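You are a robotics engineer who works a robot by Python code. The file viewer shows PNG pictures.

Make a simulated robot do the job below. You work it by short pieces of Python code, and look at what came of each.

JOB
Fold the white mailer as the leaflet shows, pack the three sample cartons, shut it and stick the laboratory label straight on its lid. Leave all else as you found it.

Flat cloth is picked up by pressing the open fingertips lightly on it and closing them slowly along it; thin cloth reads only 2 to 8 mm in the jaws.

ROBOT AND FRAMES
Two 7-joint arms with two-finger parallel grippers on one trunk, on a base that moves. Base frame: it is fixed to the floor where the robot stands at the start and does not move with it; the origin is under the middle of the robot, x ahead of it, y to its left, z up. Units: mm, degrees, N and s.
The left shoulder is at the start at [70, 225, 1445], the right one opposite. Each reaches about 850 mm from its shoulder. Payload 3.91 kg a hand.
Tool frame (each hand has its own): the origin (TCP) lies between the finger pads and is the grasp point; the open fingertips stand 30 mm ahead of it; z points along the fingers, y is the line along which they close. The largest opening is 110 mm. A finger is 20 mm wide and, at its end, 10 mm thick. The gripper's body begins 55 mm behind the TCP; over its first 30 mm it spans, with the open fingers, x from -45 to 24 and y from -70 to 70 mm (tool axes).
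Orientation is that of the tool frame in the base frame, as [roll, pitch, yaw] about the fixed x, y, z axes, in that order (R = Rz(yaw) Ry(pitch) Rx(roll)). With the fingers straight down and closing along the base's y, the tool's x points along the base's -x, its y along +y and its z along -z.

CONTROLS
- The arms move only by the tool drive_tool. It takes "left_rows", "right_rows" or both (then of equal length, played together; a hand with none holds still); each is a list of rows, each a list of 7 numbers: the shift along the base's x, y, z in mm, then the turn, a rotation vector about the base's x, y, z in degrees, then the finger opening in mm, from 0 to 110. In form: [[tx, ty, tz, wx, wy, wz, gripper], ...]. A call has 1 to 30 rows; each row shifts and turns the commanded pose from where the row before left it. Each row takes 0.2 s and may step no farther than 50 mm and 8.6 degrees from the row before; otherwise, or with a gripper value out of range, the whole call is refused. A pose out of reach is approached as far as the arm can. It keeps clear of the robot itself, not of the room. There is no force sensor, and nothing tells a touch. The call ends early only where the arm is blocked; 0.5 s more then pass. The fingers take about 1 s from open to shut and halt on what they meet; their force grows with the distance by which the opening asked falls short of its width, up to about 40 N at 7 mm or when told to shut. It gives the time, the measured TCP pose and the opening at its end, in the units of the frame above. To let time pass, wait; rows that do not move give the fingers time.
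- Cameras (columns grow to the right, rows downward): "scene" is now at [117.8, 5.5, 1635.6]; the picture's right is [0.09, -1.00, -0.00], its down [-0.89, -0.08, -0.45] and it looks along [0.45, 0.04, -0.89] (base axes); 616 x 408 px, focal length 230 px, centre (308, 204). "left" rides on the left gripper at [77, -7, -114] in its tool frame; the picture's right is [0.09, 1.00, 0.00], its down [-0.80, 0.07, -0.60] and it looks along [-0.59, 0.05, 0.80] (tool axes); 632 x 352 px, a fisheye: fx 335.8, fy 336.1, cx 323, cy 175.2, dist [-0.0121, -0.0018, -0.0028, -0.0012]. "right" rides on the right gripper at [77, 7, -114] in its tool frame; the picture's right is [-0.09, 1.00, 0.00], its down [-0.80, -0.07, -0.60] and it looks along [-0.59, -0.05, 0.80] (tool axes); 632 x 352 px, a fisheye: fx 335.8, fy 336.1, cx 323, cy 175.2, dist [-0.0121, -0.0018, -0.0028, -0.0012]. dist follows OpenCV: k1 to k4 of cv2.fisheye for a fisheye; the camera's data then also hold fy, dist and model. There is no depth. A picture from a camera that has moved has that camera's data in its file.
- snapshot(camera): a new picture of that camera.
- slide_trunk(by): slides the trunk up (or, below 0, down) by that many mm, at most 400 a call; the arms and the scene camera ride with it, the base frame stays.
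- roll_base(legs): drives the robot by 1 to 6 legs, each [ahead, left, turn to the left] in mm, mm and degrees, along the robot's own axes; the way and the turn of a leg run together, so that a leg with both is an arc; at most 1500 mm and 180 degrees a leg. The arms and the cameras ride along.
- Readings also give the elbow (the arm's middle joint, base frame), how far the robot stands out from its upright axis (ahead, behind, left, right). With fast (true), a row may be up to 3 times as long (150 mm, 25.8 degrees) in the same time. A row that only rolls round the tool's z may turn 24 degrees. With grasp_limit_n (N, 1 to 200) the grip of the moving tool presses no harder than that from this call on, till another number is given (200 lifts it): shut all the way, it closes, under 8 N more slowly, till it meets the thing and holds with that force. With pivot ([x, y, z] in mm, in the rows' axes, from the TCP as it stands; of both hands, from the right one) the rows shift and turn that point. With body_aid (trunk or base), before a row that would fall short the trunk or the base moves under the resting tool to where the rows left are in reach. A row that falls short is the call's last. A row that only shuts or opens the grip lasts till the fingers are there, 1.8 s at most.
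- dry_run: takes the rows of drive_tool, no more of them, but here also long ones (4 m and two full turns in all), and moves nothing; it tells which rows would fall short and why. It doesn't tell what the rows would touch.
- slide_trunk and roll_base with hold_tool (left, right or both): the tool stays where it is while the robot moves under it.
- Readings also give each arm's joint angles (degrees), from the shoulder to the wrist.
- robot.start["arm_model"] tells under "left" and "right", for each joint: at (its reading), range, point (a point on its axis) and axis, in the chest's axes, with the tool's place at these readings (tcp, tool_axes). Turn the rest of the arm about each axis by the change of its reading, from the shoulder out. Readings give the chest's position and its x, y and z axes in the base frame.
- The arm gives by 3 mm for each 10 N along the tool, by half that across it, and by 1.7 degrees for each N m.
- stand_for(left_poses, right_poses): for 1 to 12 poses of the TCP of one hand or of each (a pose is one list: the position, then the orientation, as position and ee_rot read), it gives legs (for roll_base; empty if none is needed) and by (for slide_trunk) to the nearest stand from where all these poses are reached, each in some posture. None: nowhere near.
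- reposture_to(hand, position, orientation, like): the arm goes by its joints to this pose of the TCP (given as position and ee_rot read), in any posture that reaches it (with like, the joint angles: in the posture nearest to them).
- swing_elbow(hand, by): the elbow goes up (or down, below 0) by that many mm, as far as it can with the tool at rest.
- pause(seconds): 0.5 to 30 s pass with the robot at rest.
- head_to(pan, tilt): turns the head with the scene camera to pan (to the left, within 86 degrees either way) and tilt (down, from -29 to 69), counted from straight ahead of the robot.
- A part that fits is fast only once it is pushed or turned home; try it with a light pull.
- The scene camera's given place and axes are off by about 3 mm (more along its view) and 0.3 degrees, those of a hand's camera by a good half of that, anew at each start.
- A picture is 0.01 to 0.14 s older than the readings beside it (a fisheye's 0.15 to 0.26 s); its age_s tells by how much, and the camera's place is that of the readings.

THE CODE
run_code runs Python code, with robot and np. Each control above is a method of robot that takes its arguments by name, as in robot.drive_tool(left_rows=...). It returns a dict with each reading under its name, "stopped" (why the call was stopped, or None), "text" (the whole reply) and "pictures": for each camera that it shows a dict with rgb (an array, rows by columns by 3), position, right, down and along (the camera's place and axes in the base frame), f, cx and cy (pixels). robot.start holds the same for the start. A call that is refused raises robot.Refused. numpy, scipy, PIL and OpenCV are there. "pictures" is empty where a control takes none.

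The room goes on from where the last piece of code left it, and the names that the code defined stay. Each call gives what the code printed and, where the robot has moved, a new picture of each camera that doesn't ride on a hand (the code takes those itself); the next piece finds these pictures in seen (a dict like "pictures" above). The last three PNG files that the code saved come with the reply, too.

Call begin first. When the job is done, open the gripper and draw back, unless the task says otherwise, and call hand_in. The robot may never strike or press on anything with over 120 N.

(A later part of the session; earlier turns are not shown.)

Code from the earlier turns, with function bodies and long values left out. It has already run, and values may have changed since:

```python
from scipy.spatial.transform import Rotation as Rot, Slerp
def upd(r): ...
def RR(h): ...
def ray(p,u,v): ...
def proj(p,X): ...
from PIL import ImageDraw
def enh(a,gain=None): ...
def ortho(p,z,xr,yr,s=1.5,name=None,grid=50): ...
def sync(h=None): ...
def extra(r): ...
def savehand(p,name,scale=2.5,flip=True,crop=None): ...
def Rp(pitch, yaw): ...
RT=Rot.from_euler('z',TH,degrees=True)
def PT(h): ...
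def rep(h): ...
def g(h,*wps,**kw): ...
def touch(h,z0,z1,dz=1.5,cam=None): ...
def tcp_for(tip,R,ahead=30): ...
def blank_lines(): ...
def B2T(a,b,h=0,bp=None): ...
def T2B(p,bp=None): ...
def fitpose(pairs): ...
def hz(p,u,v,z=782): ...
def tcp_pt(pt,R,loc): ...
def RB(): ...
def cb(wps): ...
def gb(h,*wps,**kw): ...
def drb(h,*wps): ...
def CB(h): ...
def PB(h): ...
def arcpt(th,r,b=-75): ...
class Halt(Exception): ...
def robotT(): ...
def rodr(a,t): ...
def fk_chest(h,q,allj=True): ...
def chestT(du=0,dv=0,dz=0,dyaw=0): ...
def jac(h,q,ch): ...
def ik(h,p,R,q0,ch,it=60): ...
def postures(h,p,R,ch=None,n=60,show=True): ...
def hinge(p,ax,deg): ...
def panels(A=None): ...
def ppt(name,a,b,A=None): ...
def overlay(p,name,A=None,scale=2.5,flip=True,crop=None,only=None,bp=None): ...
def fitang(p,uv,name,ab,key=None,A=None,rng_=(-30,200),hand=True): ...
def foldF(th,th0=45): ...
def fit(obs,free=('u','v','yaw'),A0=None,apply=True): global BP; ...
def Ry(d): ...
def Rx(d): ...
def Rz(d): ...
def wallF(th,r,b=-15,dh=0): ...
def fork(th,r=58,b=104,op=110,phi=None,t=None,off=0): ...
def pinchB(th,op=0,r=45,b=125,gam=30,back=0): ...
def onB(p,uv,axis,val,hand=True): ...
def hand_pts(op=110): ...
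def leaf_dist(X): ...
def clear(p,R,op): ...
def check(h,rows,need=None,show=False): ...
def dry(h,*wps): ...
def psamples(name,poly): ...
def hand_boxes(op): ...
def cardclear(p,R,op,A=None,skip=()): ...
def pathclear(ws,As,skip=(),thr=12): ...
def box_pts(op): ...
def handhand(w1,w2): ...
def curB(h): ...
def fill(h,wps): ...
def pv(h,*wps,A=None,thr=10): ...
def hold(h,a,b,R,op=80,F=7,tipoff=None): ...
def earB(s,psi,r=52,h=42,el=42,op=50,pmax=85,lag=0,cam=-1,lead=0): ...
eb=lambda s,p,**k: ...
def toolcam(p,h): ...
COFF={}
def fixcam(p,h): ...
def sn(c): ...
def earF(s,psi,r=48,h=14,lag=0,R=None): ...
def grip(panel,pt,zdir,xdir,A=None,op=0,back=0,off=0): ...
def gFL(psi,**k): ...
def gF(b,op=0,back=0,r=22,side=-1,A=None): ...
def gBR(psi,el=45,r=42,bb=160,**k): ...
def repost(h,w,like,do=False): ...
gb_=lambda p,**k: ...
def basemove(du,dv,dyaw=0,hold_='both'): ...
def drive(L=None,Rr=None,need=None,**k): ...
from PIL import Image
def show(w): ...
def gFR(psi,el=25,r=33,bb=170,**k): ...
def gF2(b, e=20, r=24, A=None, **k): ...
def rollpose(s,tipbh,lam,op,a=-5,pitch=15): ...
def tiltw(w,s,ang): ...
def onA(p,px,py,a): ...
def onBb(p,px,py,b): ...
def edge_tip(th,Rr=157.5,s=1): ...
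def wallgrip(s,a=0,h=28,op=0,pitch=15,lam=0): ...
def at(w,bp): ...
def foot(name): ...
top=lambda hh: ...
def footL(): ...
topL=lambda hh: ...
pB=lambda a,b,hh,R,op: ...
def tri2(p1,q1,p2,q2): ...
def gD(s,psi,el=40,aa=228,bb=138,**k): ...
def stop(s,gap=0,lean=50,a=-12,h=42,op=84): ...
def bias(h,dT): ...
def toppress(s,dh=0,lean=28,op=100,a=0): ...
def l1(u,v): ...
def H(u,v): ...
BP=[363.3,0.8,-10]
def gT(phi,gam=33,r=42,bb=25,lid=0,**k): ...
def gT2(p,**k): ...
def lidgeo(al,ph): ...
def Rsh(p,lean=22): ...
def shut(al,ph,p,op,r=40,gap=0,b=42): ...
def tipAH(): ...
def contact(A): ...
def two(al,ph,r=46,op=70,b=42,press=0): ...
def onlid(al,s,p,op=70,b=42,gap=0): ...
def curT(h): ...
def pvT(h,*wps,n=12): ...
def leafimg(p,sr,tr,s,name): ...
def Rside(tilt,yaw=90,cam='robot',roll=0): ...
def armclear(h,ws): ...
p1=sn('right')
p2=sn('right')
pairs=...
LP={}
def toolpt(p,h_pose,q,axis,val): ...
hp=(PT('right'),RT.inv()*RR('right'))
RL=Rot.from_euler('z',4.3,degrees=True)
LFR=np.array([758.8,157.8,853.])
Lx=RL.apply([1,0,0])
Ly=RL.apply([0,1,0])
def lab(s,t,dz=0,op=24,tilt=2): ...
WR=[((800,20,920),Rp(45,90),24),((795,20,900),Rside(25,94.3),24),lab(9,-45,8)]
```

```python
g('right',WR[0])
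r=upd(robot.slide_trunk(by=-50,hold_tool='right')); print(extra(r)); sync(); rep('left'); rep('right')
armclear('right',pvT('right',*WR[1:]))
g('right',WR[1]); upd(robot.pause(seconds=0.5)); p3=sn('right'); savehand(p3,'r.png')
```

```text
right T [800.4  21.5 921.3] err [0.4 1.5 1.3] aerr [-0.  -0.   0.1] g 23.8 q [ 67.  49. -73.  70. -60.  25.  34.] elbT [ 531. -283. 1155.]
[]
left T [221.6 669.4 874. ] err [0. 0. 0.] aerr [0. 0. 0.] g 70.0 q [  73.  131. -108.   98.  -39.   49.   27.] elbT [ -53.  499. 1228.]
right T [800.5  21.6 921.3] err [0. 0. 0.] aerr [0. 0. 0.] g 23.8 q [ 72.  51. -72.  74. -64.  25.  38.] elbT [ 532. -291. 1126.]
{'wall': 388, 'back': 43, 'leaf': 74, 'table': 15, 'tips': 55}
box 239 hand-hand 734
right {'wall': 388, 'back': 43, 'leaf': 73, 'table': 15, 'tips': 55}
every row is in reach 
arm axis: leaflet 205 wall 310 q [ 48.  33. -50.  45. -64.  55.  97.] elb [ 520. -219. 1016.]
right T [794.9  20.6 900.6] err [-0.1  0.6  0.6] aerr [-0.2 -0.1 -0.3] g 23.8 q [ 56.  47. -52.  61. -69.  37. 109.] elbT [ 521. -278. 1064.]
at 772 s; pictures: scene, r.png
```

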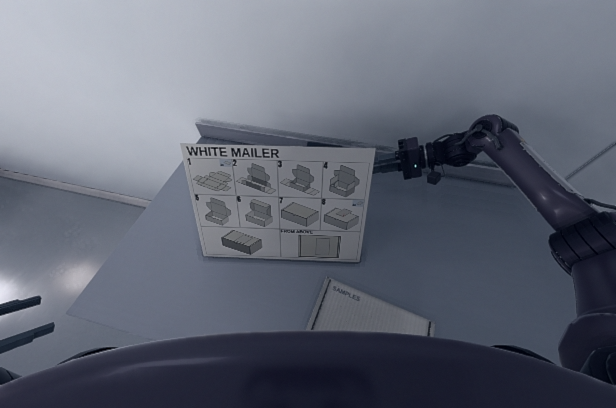

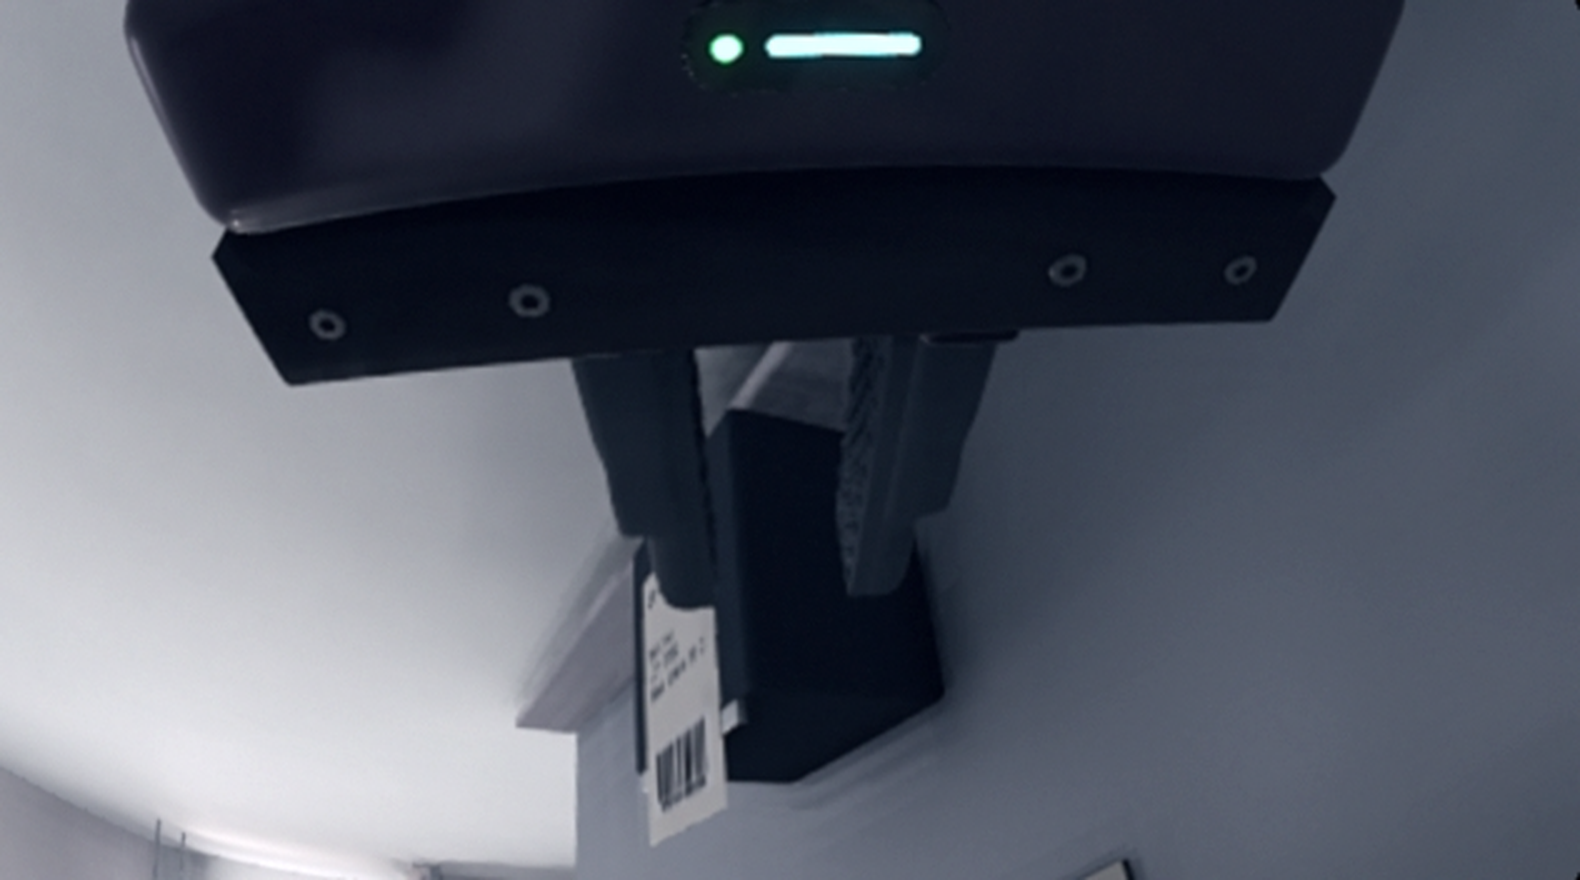

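```python
print(tri2(p1,(576,574),p3,(726,806)),tri2(p1,(579,453),p3,(651,846)))
g('right',lab(9,-45,8),step=25); upd(robot.pause(seconds=0.5)); p4=sn('right')
def mark(p,pts,name,rot=0,col=(255,0,0)):
    im=Image.fromarray(enh(p['rgb'])).rotate(180).resize((1580,880),Image.LANCZOS); d=ImageDraw.Draw(im)
    for X in pts:
        u,v=proj(p,np.array(X,float)); x=(631-u+.3)*2.5; y=(351-v+.3)*2.5; d.ellipse([x-3,y-3,x+3,y+3],outline=col)
    if rot: im=im.rotate(rot,expand=True)
    im.save(name)
LC=[LFR,LFR+76*Ly,LFR+114*Lx,LFR+114*Lx+76*Ly,LFR+24*Lx-10*Ly]
mark(p4,LC,'r.png')
```

```text
(array([760.5, 149.6, 859.3]), 0.3) (array([755.1, 223.9, 858.7]), 0.2)
right T [773.   85.3 862.3] err [-0.4  1.6  0.3] aerr [-0.1  0.2 -0.3] g 23.8 q [ 46.  35. -49.  51. -59.  54. 102.] elbT [ 514. -232. 1009.]
at 773 s; pictures: scene, r.png
```

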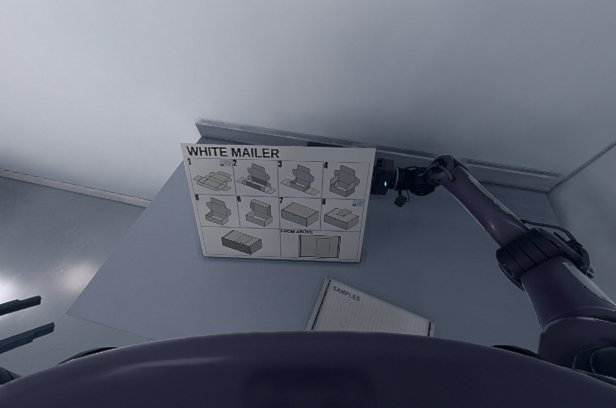

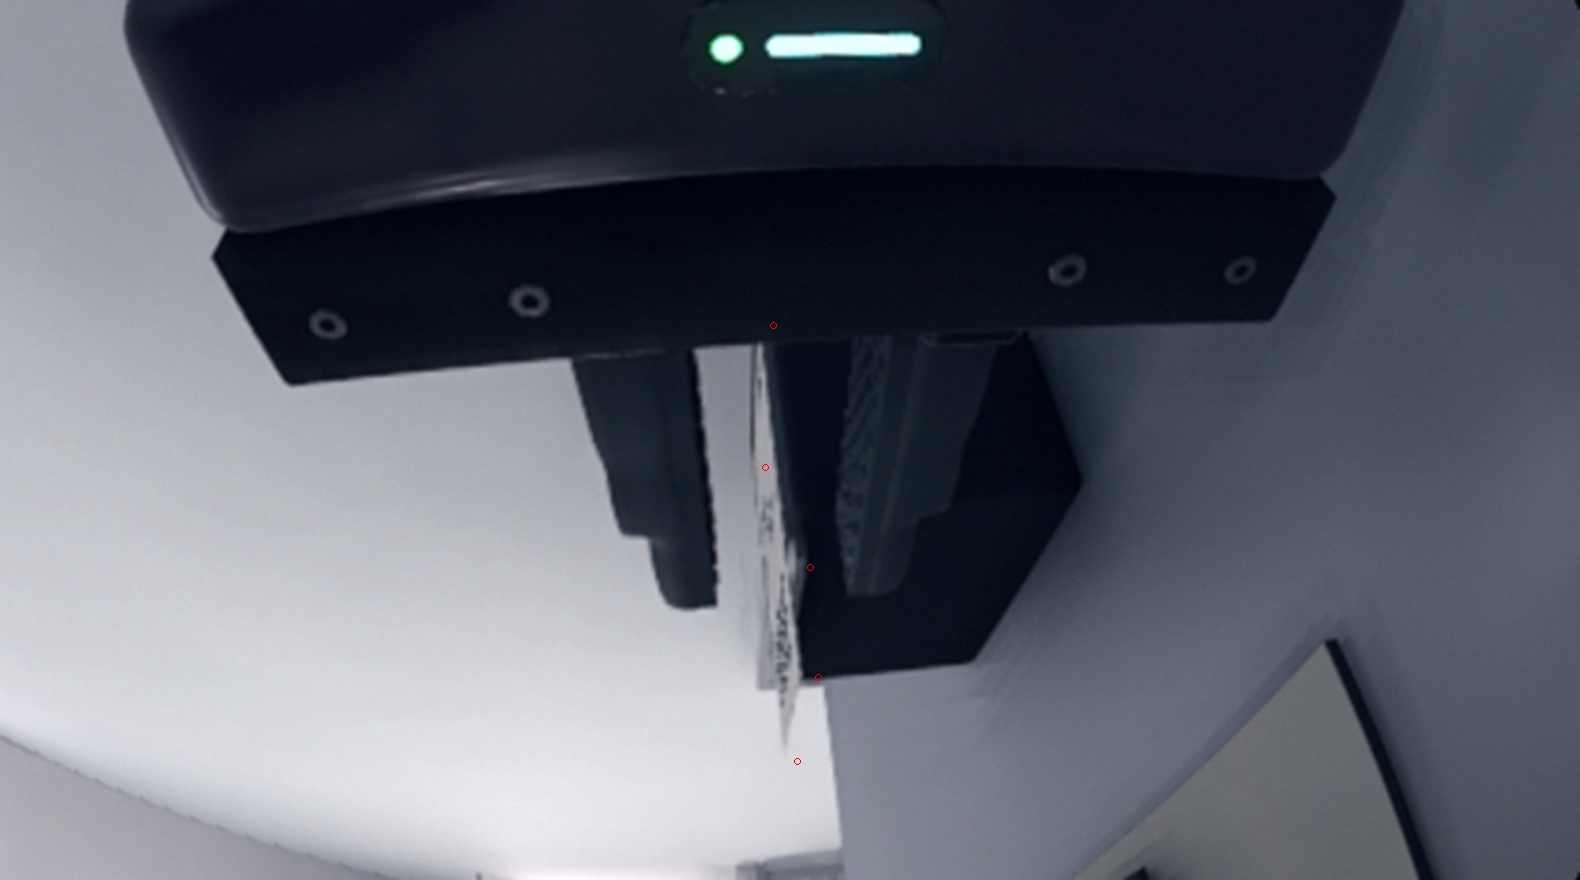

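```python
print(COFF)
g('right',lab(9,-45,35,op=60),step=25); upd(robot.pause(seconds=0.7)); p5=sn('right'); hp5=(PT('right'),RT.inv()*RR('right')); mark(p5,LC,'r1.png')
g('right',lab(5,-5,45,op=60),step=25); upd(robot.pause(seconds=0.7)); p6=sn('right'); hp6=(PT('right'),RT.inv()*RR('right')); mark(p6,LC,'r2.png')
```

```text
{'left': array([-0.5,  1.7,  1.3]), 'right': array([0.1, 3.6, 1.8])}
right T [774.   86.8 889.4] err [0.6 3.1 0.4] aerr [-0.2  0.2 -0.3] g 59.8 q [ 44.  37. -44.  57. -61.  50. 105.] elbT [ 508. -242. 1006.]
right T [764.4 125.9 897.1] err [-2.1  2.6 -1.9] aerr [-0.2  0.2 -0.3] g 59.8 q [ 42.  34. -40.  61. -58.  44. 109.] elbT [ 503. -228.  996.]
at 777 s; pictures: scene, r1.png, r2.png
```

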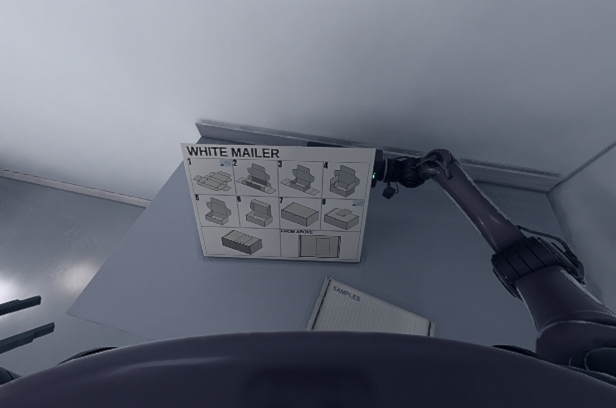

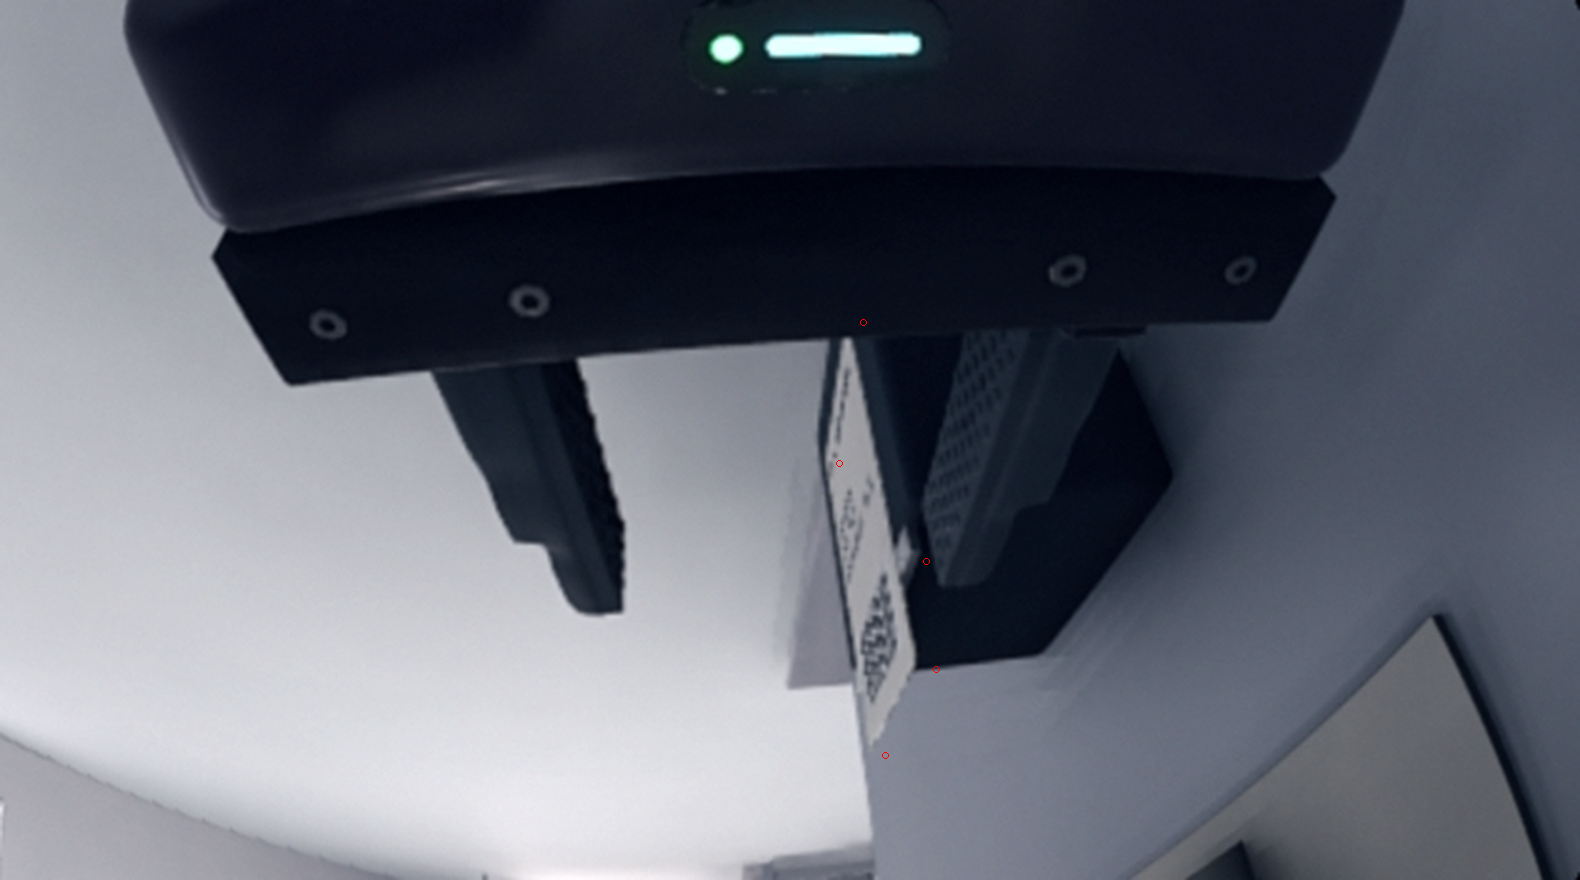

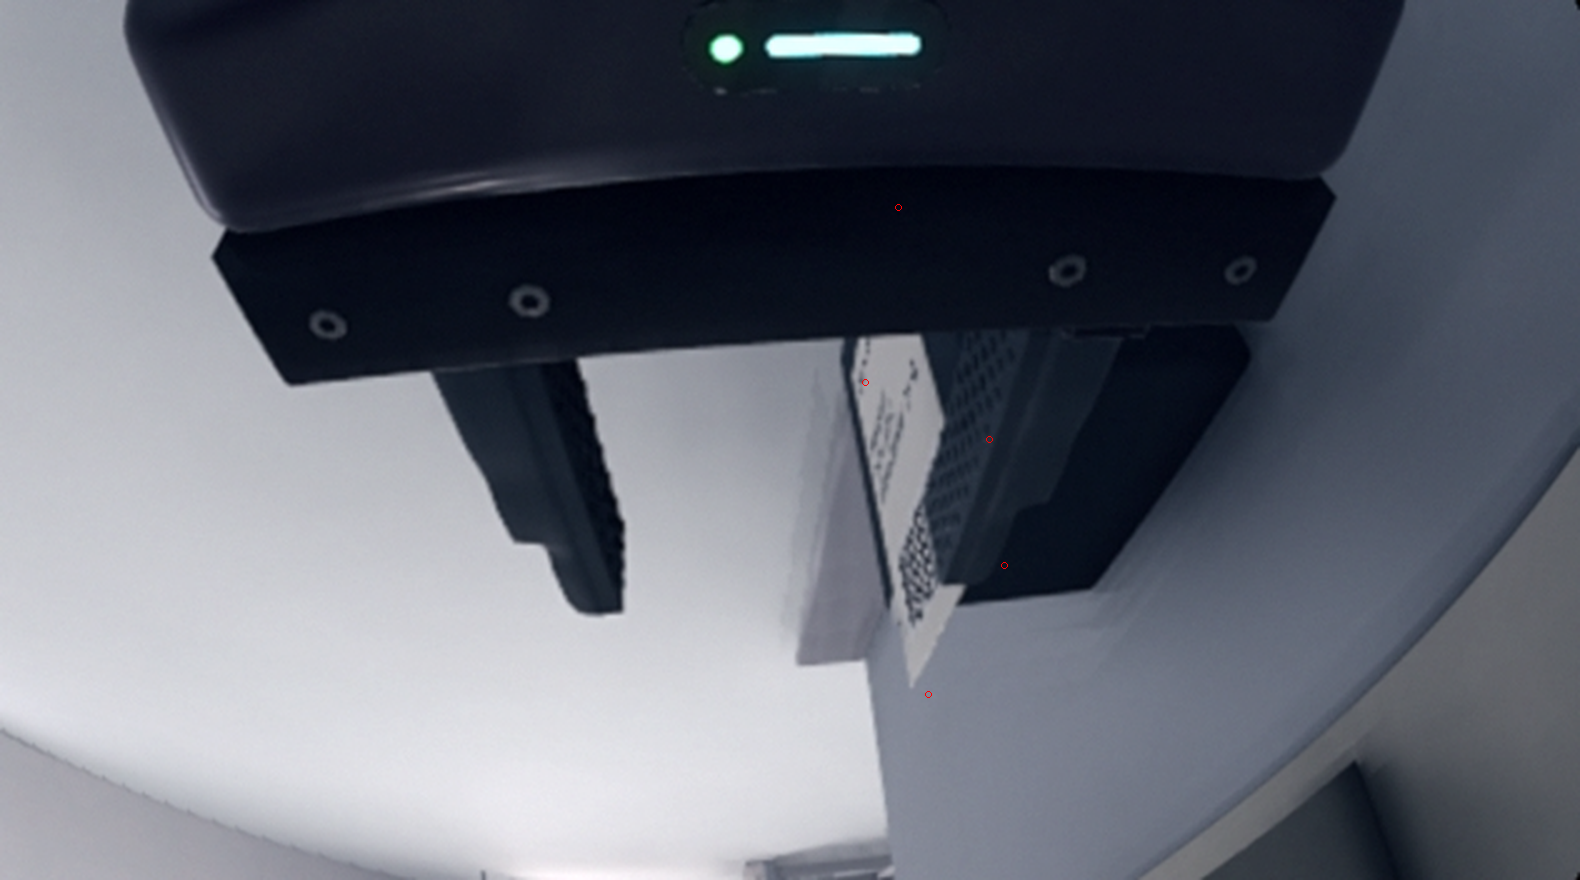

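```python
g('right',lab(5,-35,46,op=60),step=15)
from scipy.optimize import least_squares
obsL=[(p1,{'FR':(576,574),'FL':(579,453),'BL':(872,418),'BR':(938,522)}),(p2,{'FR':(622,428),'FL':(622,364),'BR':(1047,386)}),(p3,{'FR':(726,806),'FL':(651,846)}),(p4,{'FL':(786,750)}),(p5,{'FR':(916,660),'FL':(871,746),'BL':(826,458)}),(p6,{'FL':(911,687),'BL':(852,376)})]
def adj(p,x):
    M=np.array([p['right'],p['down'],p['along']]).T; M2=M@Rot.from_rotvec(np.radians(x[:3])).as_matrix()
    q=dict(p); q['right'],q['down'],q['along']=M2.T; q['position']=np.array(p['position'])+M@x[3:6]; return q
def lcorn(y):
    R=Rot.from_euler('z',y[3],degrees=True); o=y[:3]
    return {k:o+R.apply(v) for k,v in dict(FR=[0,0,0],FL=[0,y[5],0],BR=[y[4],0,0],BL=[y[4],y[5],0]).items()}
def resL(x):
    C=lcorn(x[6:12]); r=[]
    for i,(p,o) in enumerate(obsL):
        q=adj(p,x[:6]); q['position']=q['position']+x[12+3*i:15+3*i]
        for k,px in o.items(): r+=list((proj(q,C[k])-np.array(H(*px)))/0.6)
    return np.r_[r,x[:3]/0.4,x[3:6]/2,x[12:]/0.7,(x[10]-114)/1,(x[11]-76)/1]
sol=least_squares(resL,np.r_[np.zeros(6),758.8,157.8,853,4.3,114,76,np.zeros(18)]); print(sol.x[:12].round(2),sol.cost); print(sol.x[12:].reshape(-1,3).round(1)); print(resL(sol.x)[:30].round(1))
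```

```text
right T [767.  95. 900.] err [-1.6  1.6 -0. ] aerr [-0.2  0.2 -0.4] g 59.8 q [ 41.  37. -40.  62. -60.  47. 107.] elbT [ 501. -247. 1001.]
[ -0.1  -0.1   0.2  -2.5   0.2  -2.  761.3 157.1 854.4   3.9 114.2  75.9] 4.494085351605194
[[-0.1  0.1 -0.2]
 [ 0.4 -0.   0.2]
 [-0.1  0.2  0.4]
 [-0.5  0.1  0.3]
 [-0.1 -0.2 -0.4]
 [ 0.3 -0.2 -0.3]]
[-0.2  0.3 -0.4 -0.6  0.6  0.4  0.1 -0.2 -0.3 -0.2  0.2  0.7 -0.1 -0.2  0.2 -0.4  0.3  0.3  0.3 -0.5 -0.2  0.1 -0.1 -0.5 -0.1  0.5 -0.4  0.4  0.2
 -0.1]
at 778 s; pictures: scene
```

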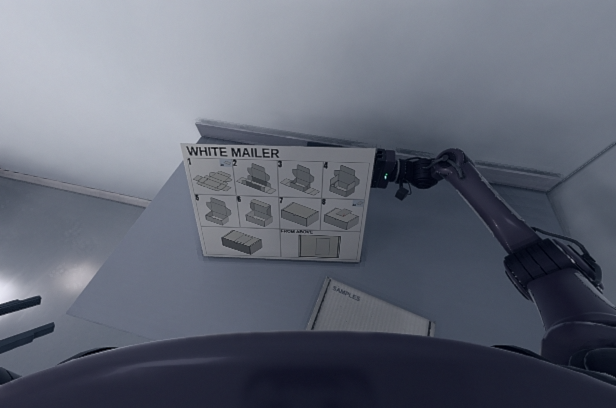

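```python
M=np.array([p5['right'],p5['down'],p5['along']]).T
LFR=sol.x[6:9]-M@sol.x[3:6]; print(LFR)
RL=Rot.from_euler('z',4.0,degrees=True); Lx=RL.apply([1,0,0]); Ly=RL.apply([0,1,0])
def lab(s,t,dz=0,op=24,tilt=2):
    R=Rside(tilt,94.0,'robot'); return (tcp_for(LFR+s*Lx+t*Ly+[0,0,dz],R),R,op)
LC=[LFR,LFR+76*Ly,LFR+114*Lx,LFR+114*Lx+76*Ly,LFR+24*Lx-10*Ly]
g('right',lab(6,-40,20,op=20),lab(6,-40,0,op=20),step=15); g('right',lab(6,-20,0,op=20),step=8)
upd(robot.pause(seconds=0.6)); p7=sn('right'); mark(p7,LC,'r.png')
def labrel():
    R=RT.inv()*RR('right'); tip=PT('right')+R.apply([0,0,30]); d=tip-LFR; print('tips s,t,dz',np.array([d@Lx,d@Ly,d[2]]).round(1))
labrel()
```

```text
[762.4 159.1 856.7]
right T [773.1  88.4 859.6] err [-0.2 -1.2  1.8] aerr [-0.3  0.3 -0.1] g 19.9 q [ 45.  34. -49.  50. -60.  53. 101.] elbT [ 515. -227. 1009.]
right T [771.5 112.1 857.9] err [-0.4  2.5  0.1] aerr [-0.2  0.3  0. ] g 19.9 q [ 45.  32. -48.  50. -59.  51. 102.] elbT [ 517. -216. 1007.]
tips s,t,dz [  5.7 -17.6  -0.1]
at 781 s; pictures: scene, r.png
```

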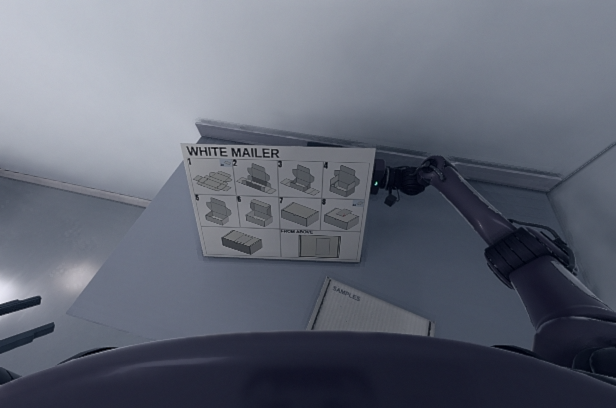

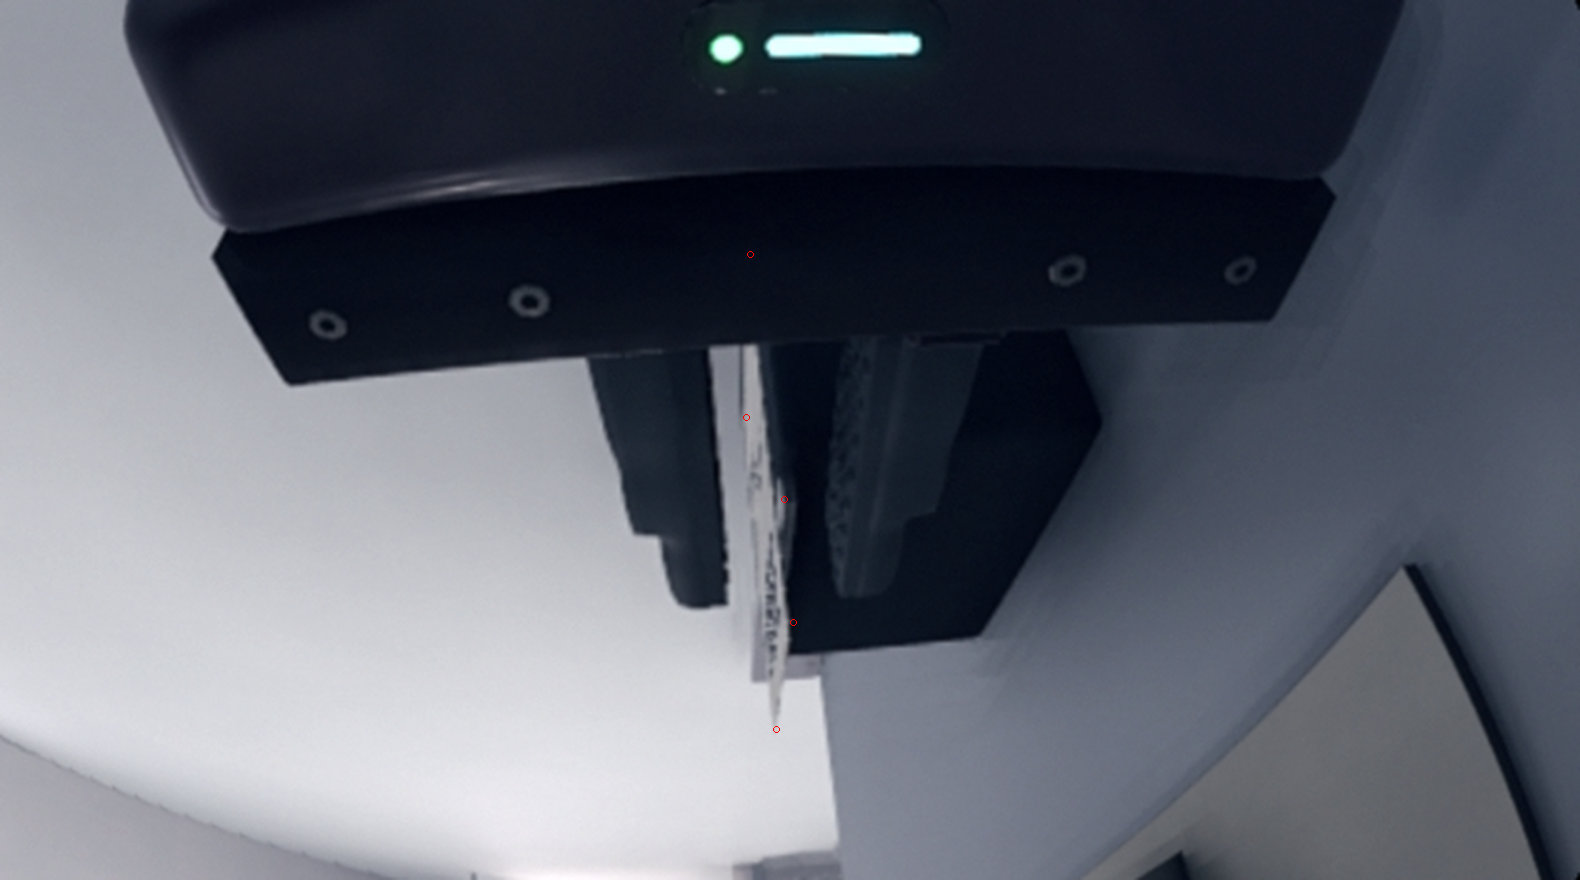

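```python
g('right',lab(8.5,0,0,op=20),lab(8.5,19,0,op=20),step=6)
upd(robot.pause(seconds=0.6)); p8=sn('right'); mark(p8,LC,'r.png'); labrel()
```

```text
right T [772.3 151.2 858.2] err [0.7 2.5 0.4] aerr [-0.2  0.3 -0.1] g 19.9 q [ 46.  28. -47.  49. -57.  48. 103.] elbT [ 523. -195.  998.]
tips s,t,dz [ 9.1 21.3  0.1]
at 783 s; pictures: scene, r.png
```

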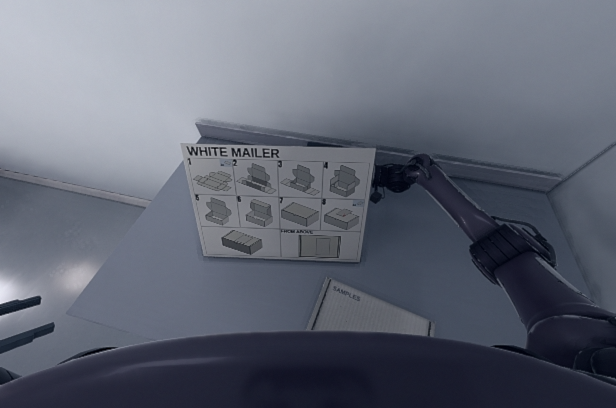

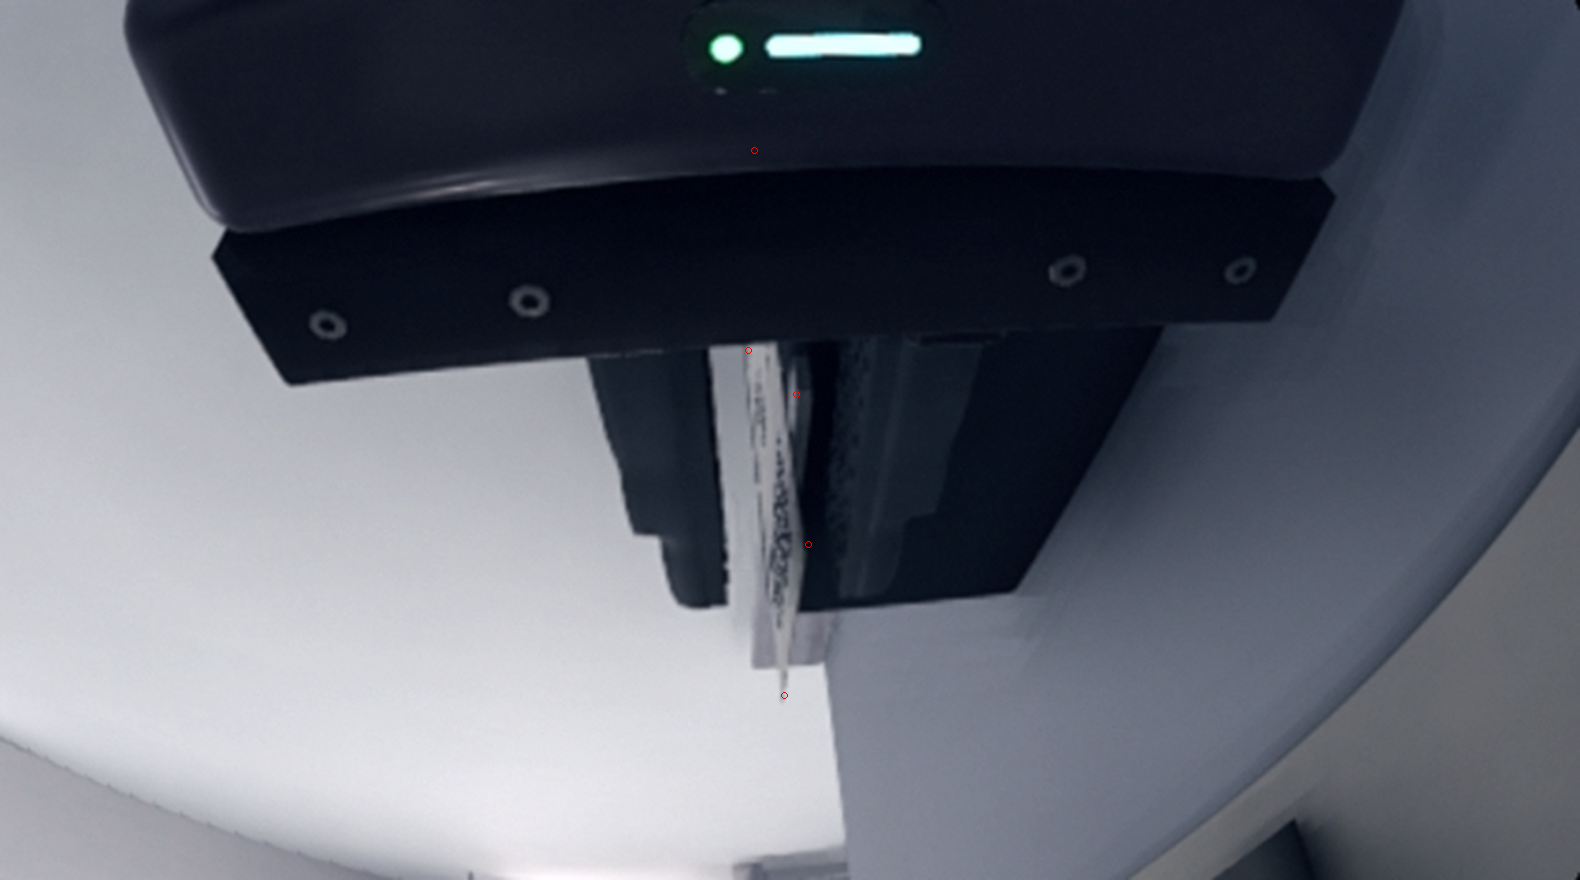

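```python
w=lab(8.5,19,0.8,op=14); g('right',w)
for o in (9,4,0): g('right',(None,None,o),quiet=True)
upd(robot.pause(seconds=0.8)); rep('right'); p9=sn('right'); mark(p9,LC,'r.png'); labrel()
GR=(PT('right'),RT.inv()*RR('right'))
```

```text
right T [772.4 151.6 858.1] err [ 0.8  2.9 -0.5] aerr [-0.3 -0.2 -0.1] g 13.5 q [ 46.  28. -47.  49. -57.  48. 103.] elbT [ 523. -195.  998.]
right T [772.2 151.7 859.8] err [0.6 3.  1.2] aerr [-0.2  0.2 -0.1] g 0.0 q [ 46.  28. -47.  49. -57.  47. 103.] elbT [ 520. -196.  998.]
tips s,t,dz [ 9.3 21.9  1.9]
at 787 s; pictures: scene, r.png
```

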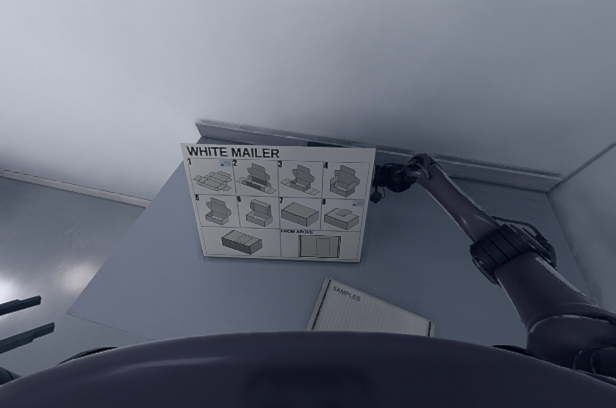

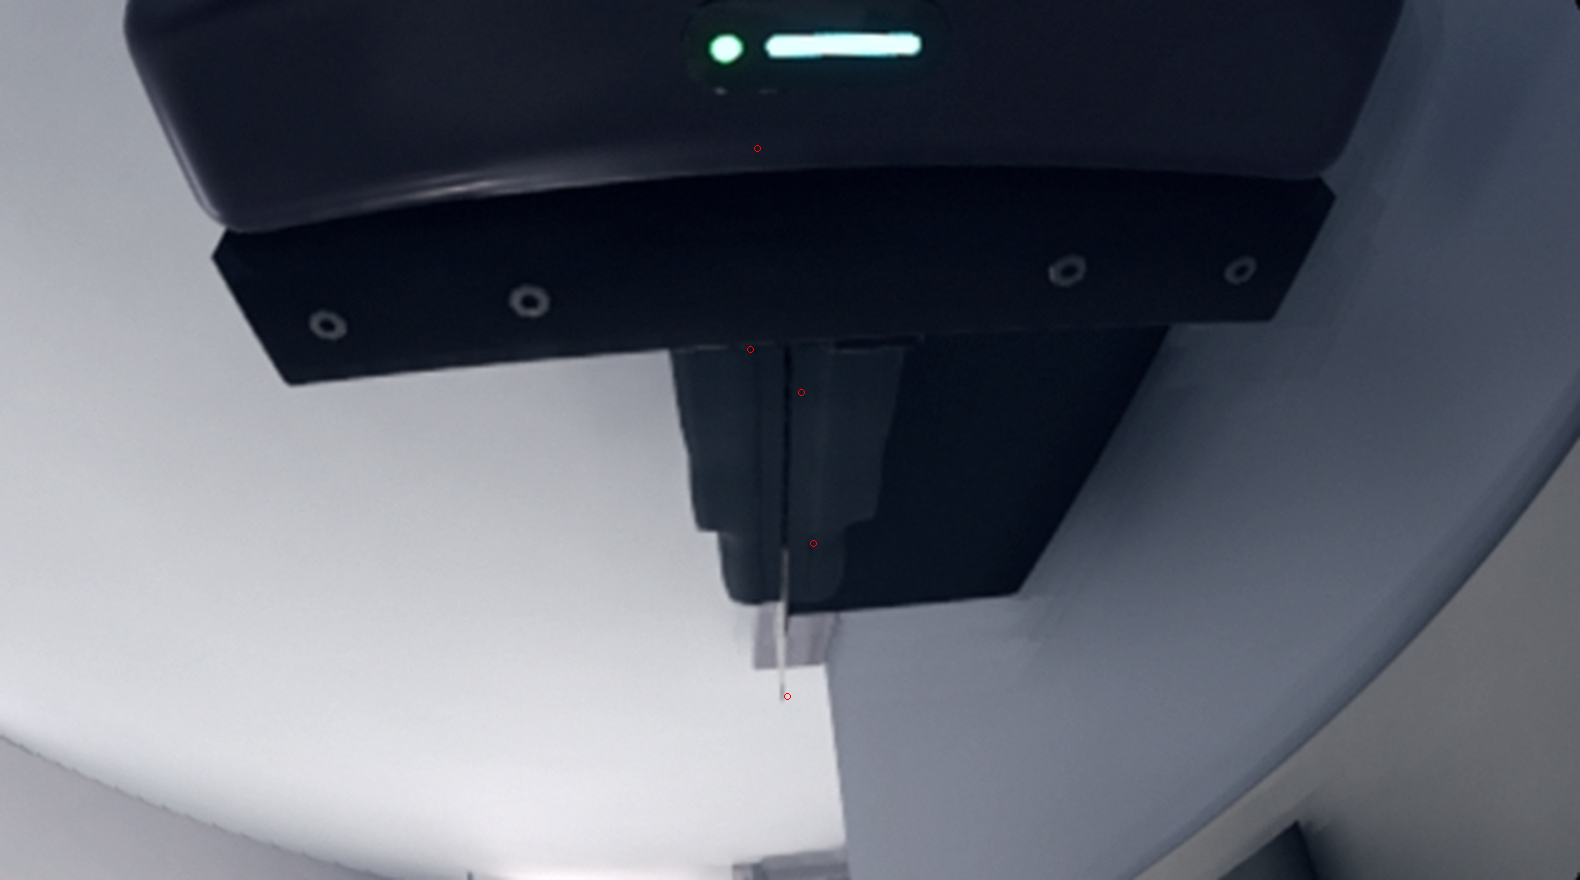

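```python
def crop3(ps,name,box=(640,300,1000,780)):
    ims=[Image.fromarray(enh(p['rgb'])).rotate(180).resize((1580,880),Image.LANCZOS).crop(box) for p in ps]
    W=Image.new('RGB',(sum(i.width for i in ims),ims[0].height)); x=0
    for i in ims: W.paste(i,(x,0)); x+=i.width
    W.save(name)
qs=[p9]
for dz in (4,8,14):
    g('right',lab(8.5,19,dz,op=0),step=2); upd(robot.pause(seconds=0.5)); qs.append(sn('right')); labrel()
crop3(qs,'r2.png'); mark(qs[-1],LC,'r.png')
```

```text
right T [773.  152.4 862.2] err [1.3 3.7 0.4] aerr [-0.3  0.2 -0.2] g 0.0 q [ 46.  28. -47.  50. -57.  47. 103.] elbT [ 518. -196.  998.]
tips s,t,dz [10.2 22.7  4.3]
right T [771.8 150.6 866.3] err [0.1 1.9 0.5] aerr [-0.3  0.2 -0.2] g 0.0 q [ 45.  28. -46.  51. -58.  46. 104.] elbT [ 518. -197.  996.]
tips s,t,dz [ 8.7 20.9  8.1]
right T [772.4 150.  871.2] err [ 0.7  1.3 -0.6] aerr [-0.4  0.1 -0.1] g 0.0 q [ 45.  29. -45.  52. -58.  45. 104.] elbT [ 515. -202.  996.]
tips s,t,dz [ 9.2 20.2 13.2]
at 791 s; pictures: scene, r2.png, r.png
```

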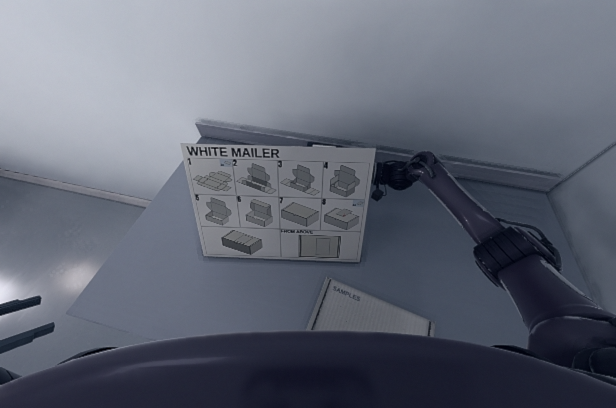

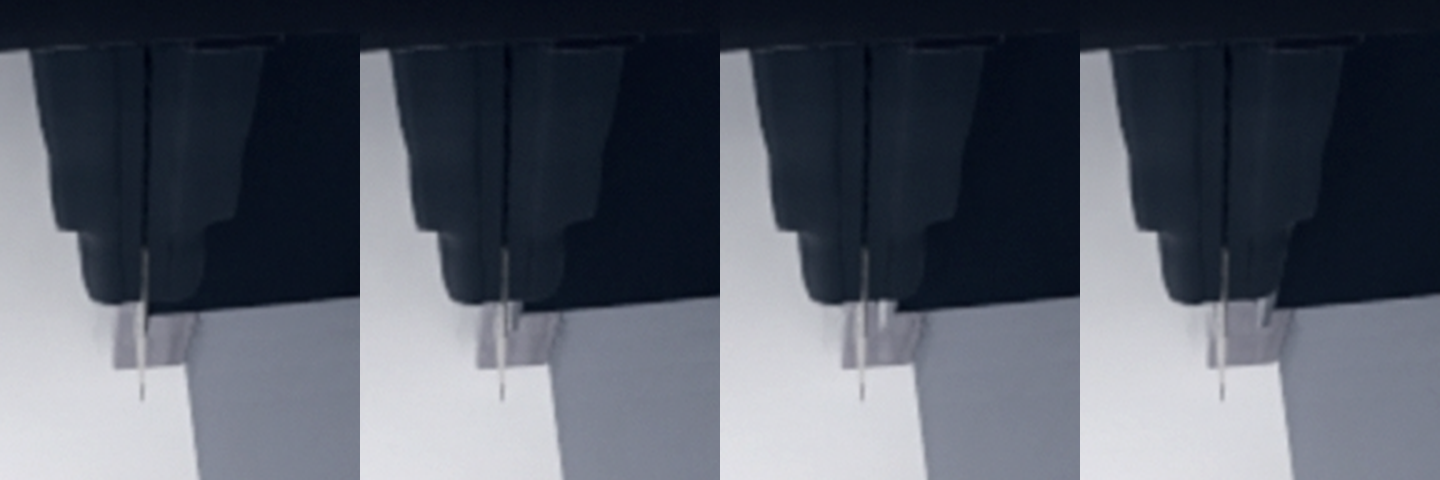

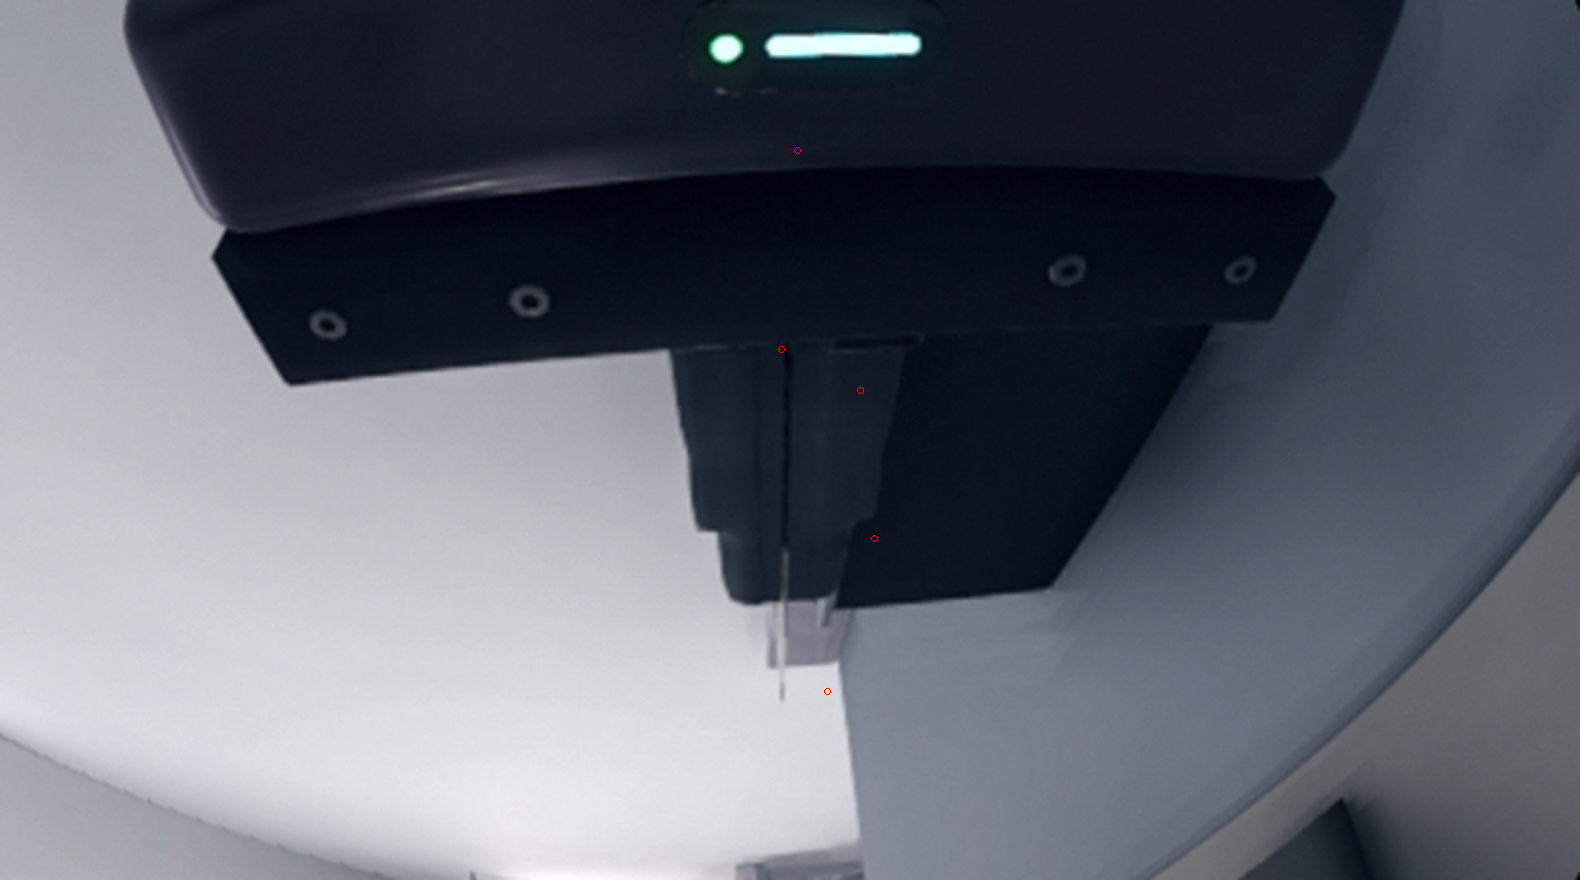

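```python
qs=[]
for dz in (22,32,45):
    g('right',lab(8.5,19,dz,op=0),step=3); upd(robot.pause(seconds=0.5)); qs.append(sn('right')); labrel()
crop3(qs,'r2.png',(640,300,1160,780)); mark(qs[-1],LC,'r.png')
```

```text
right T [770.5 149.2 880.3] err [-1.2  0.5  0.5] aerr [-0.3  0.2 -0.1] g 0.0 q [ 44.  29. -43.  55. -58.  44. 106.] elbT [ 514. -205.  994.]
tips s,t,dz [ 7.5 19.4 22.3]
right T [771.5 151.3 890.4] err [-0.1  2.6  0.6] aerr [-0.4  0.2 -0.2] g 0.0 q [ 44.  30. -42.  56. -58.  43. 107.] elbT [ 516. -209.  997.]
tips s,t,dz [ 8.6 21.6 32.2]
right T [772.1 149.7 902.5] err [ 0.4  1.  -0.3] aerr [-0.4  0.3  0. ] g 0.0 q [ 43.  30. -40.  59. -59.  41. 108.] elbT [ 510. -212.  994.]
tips s,t,dz [ 8.9 20.  44.3]
at 796 s; pictures: scene, r2.png, r.png
```

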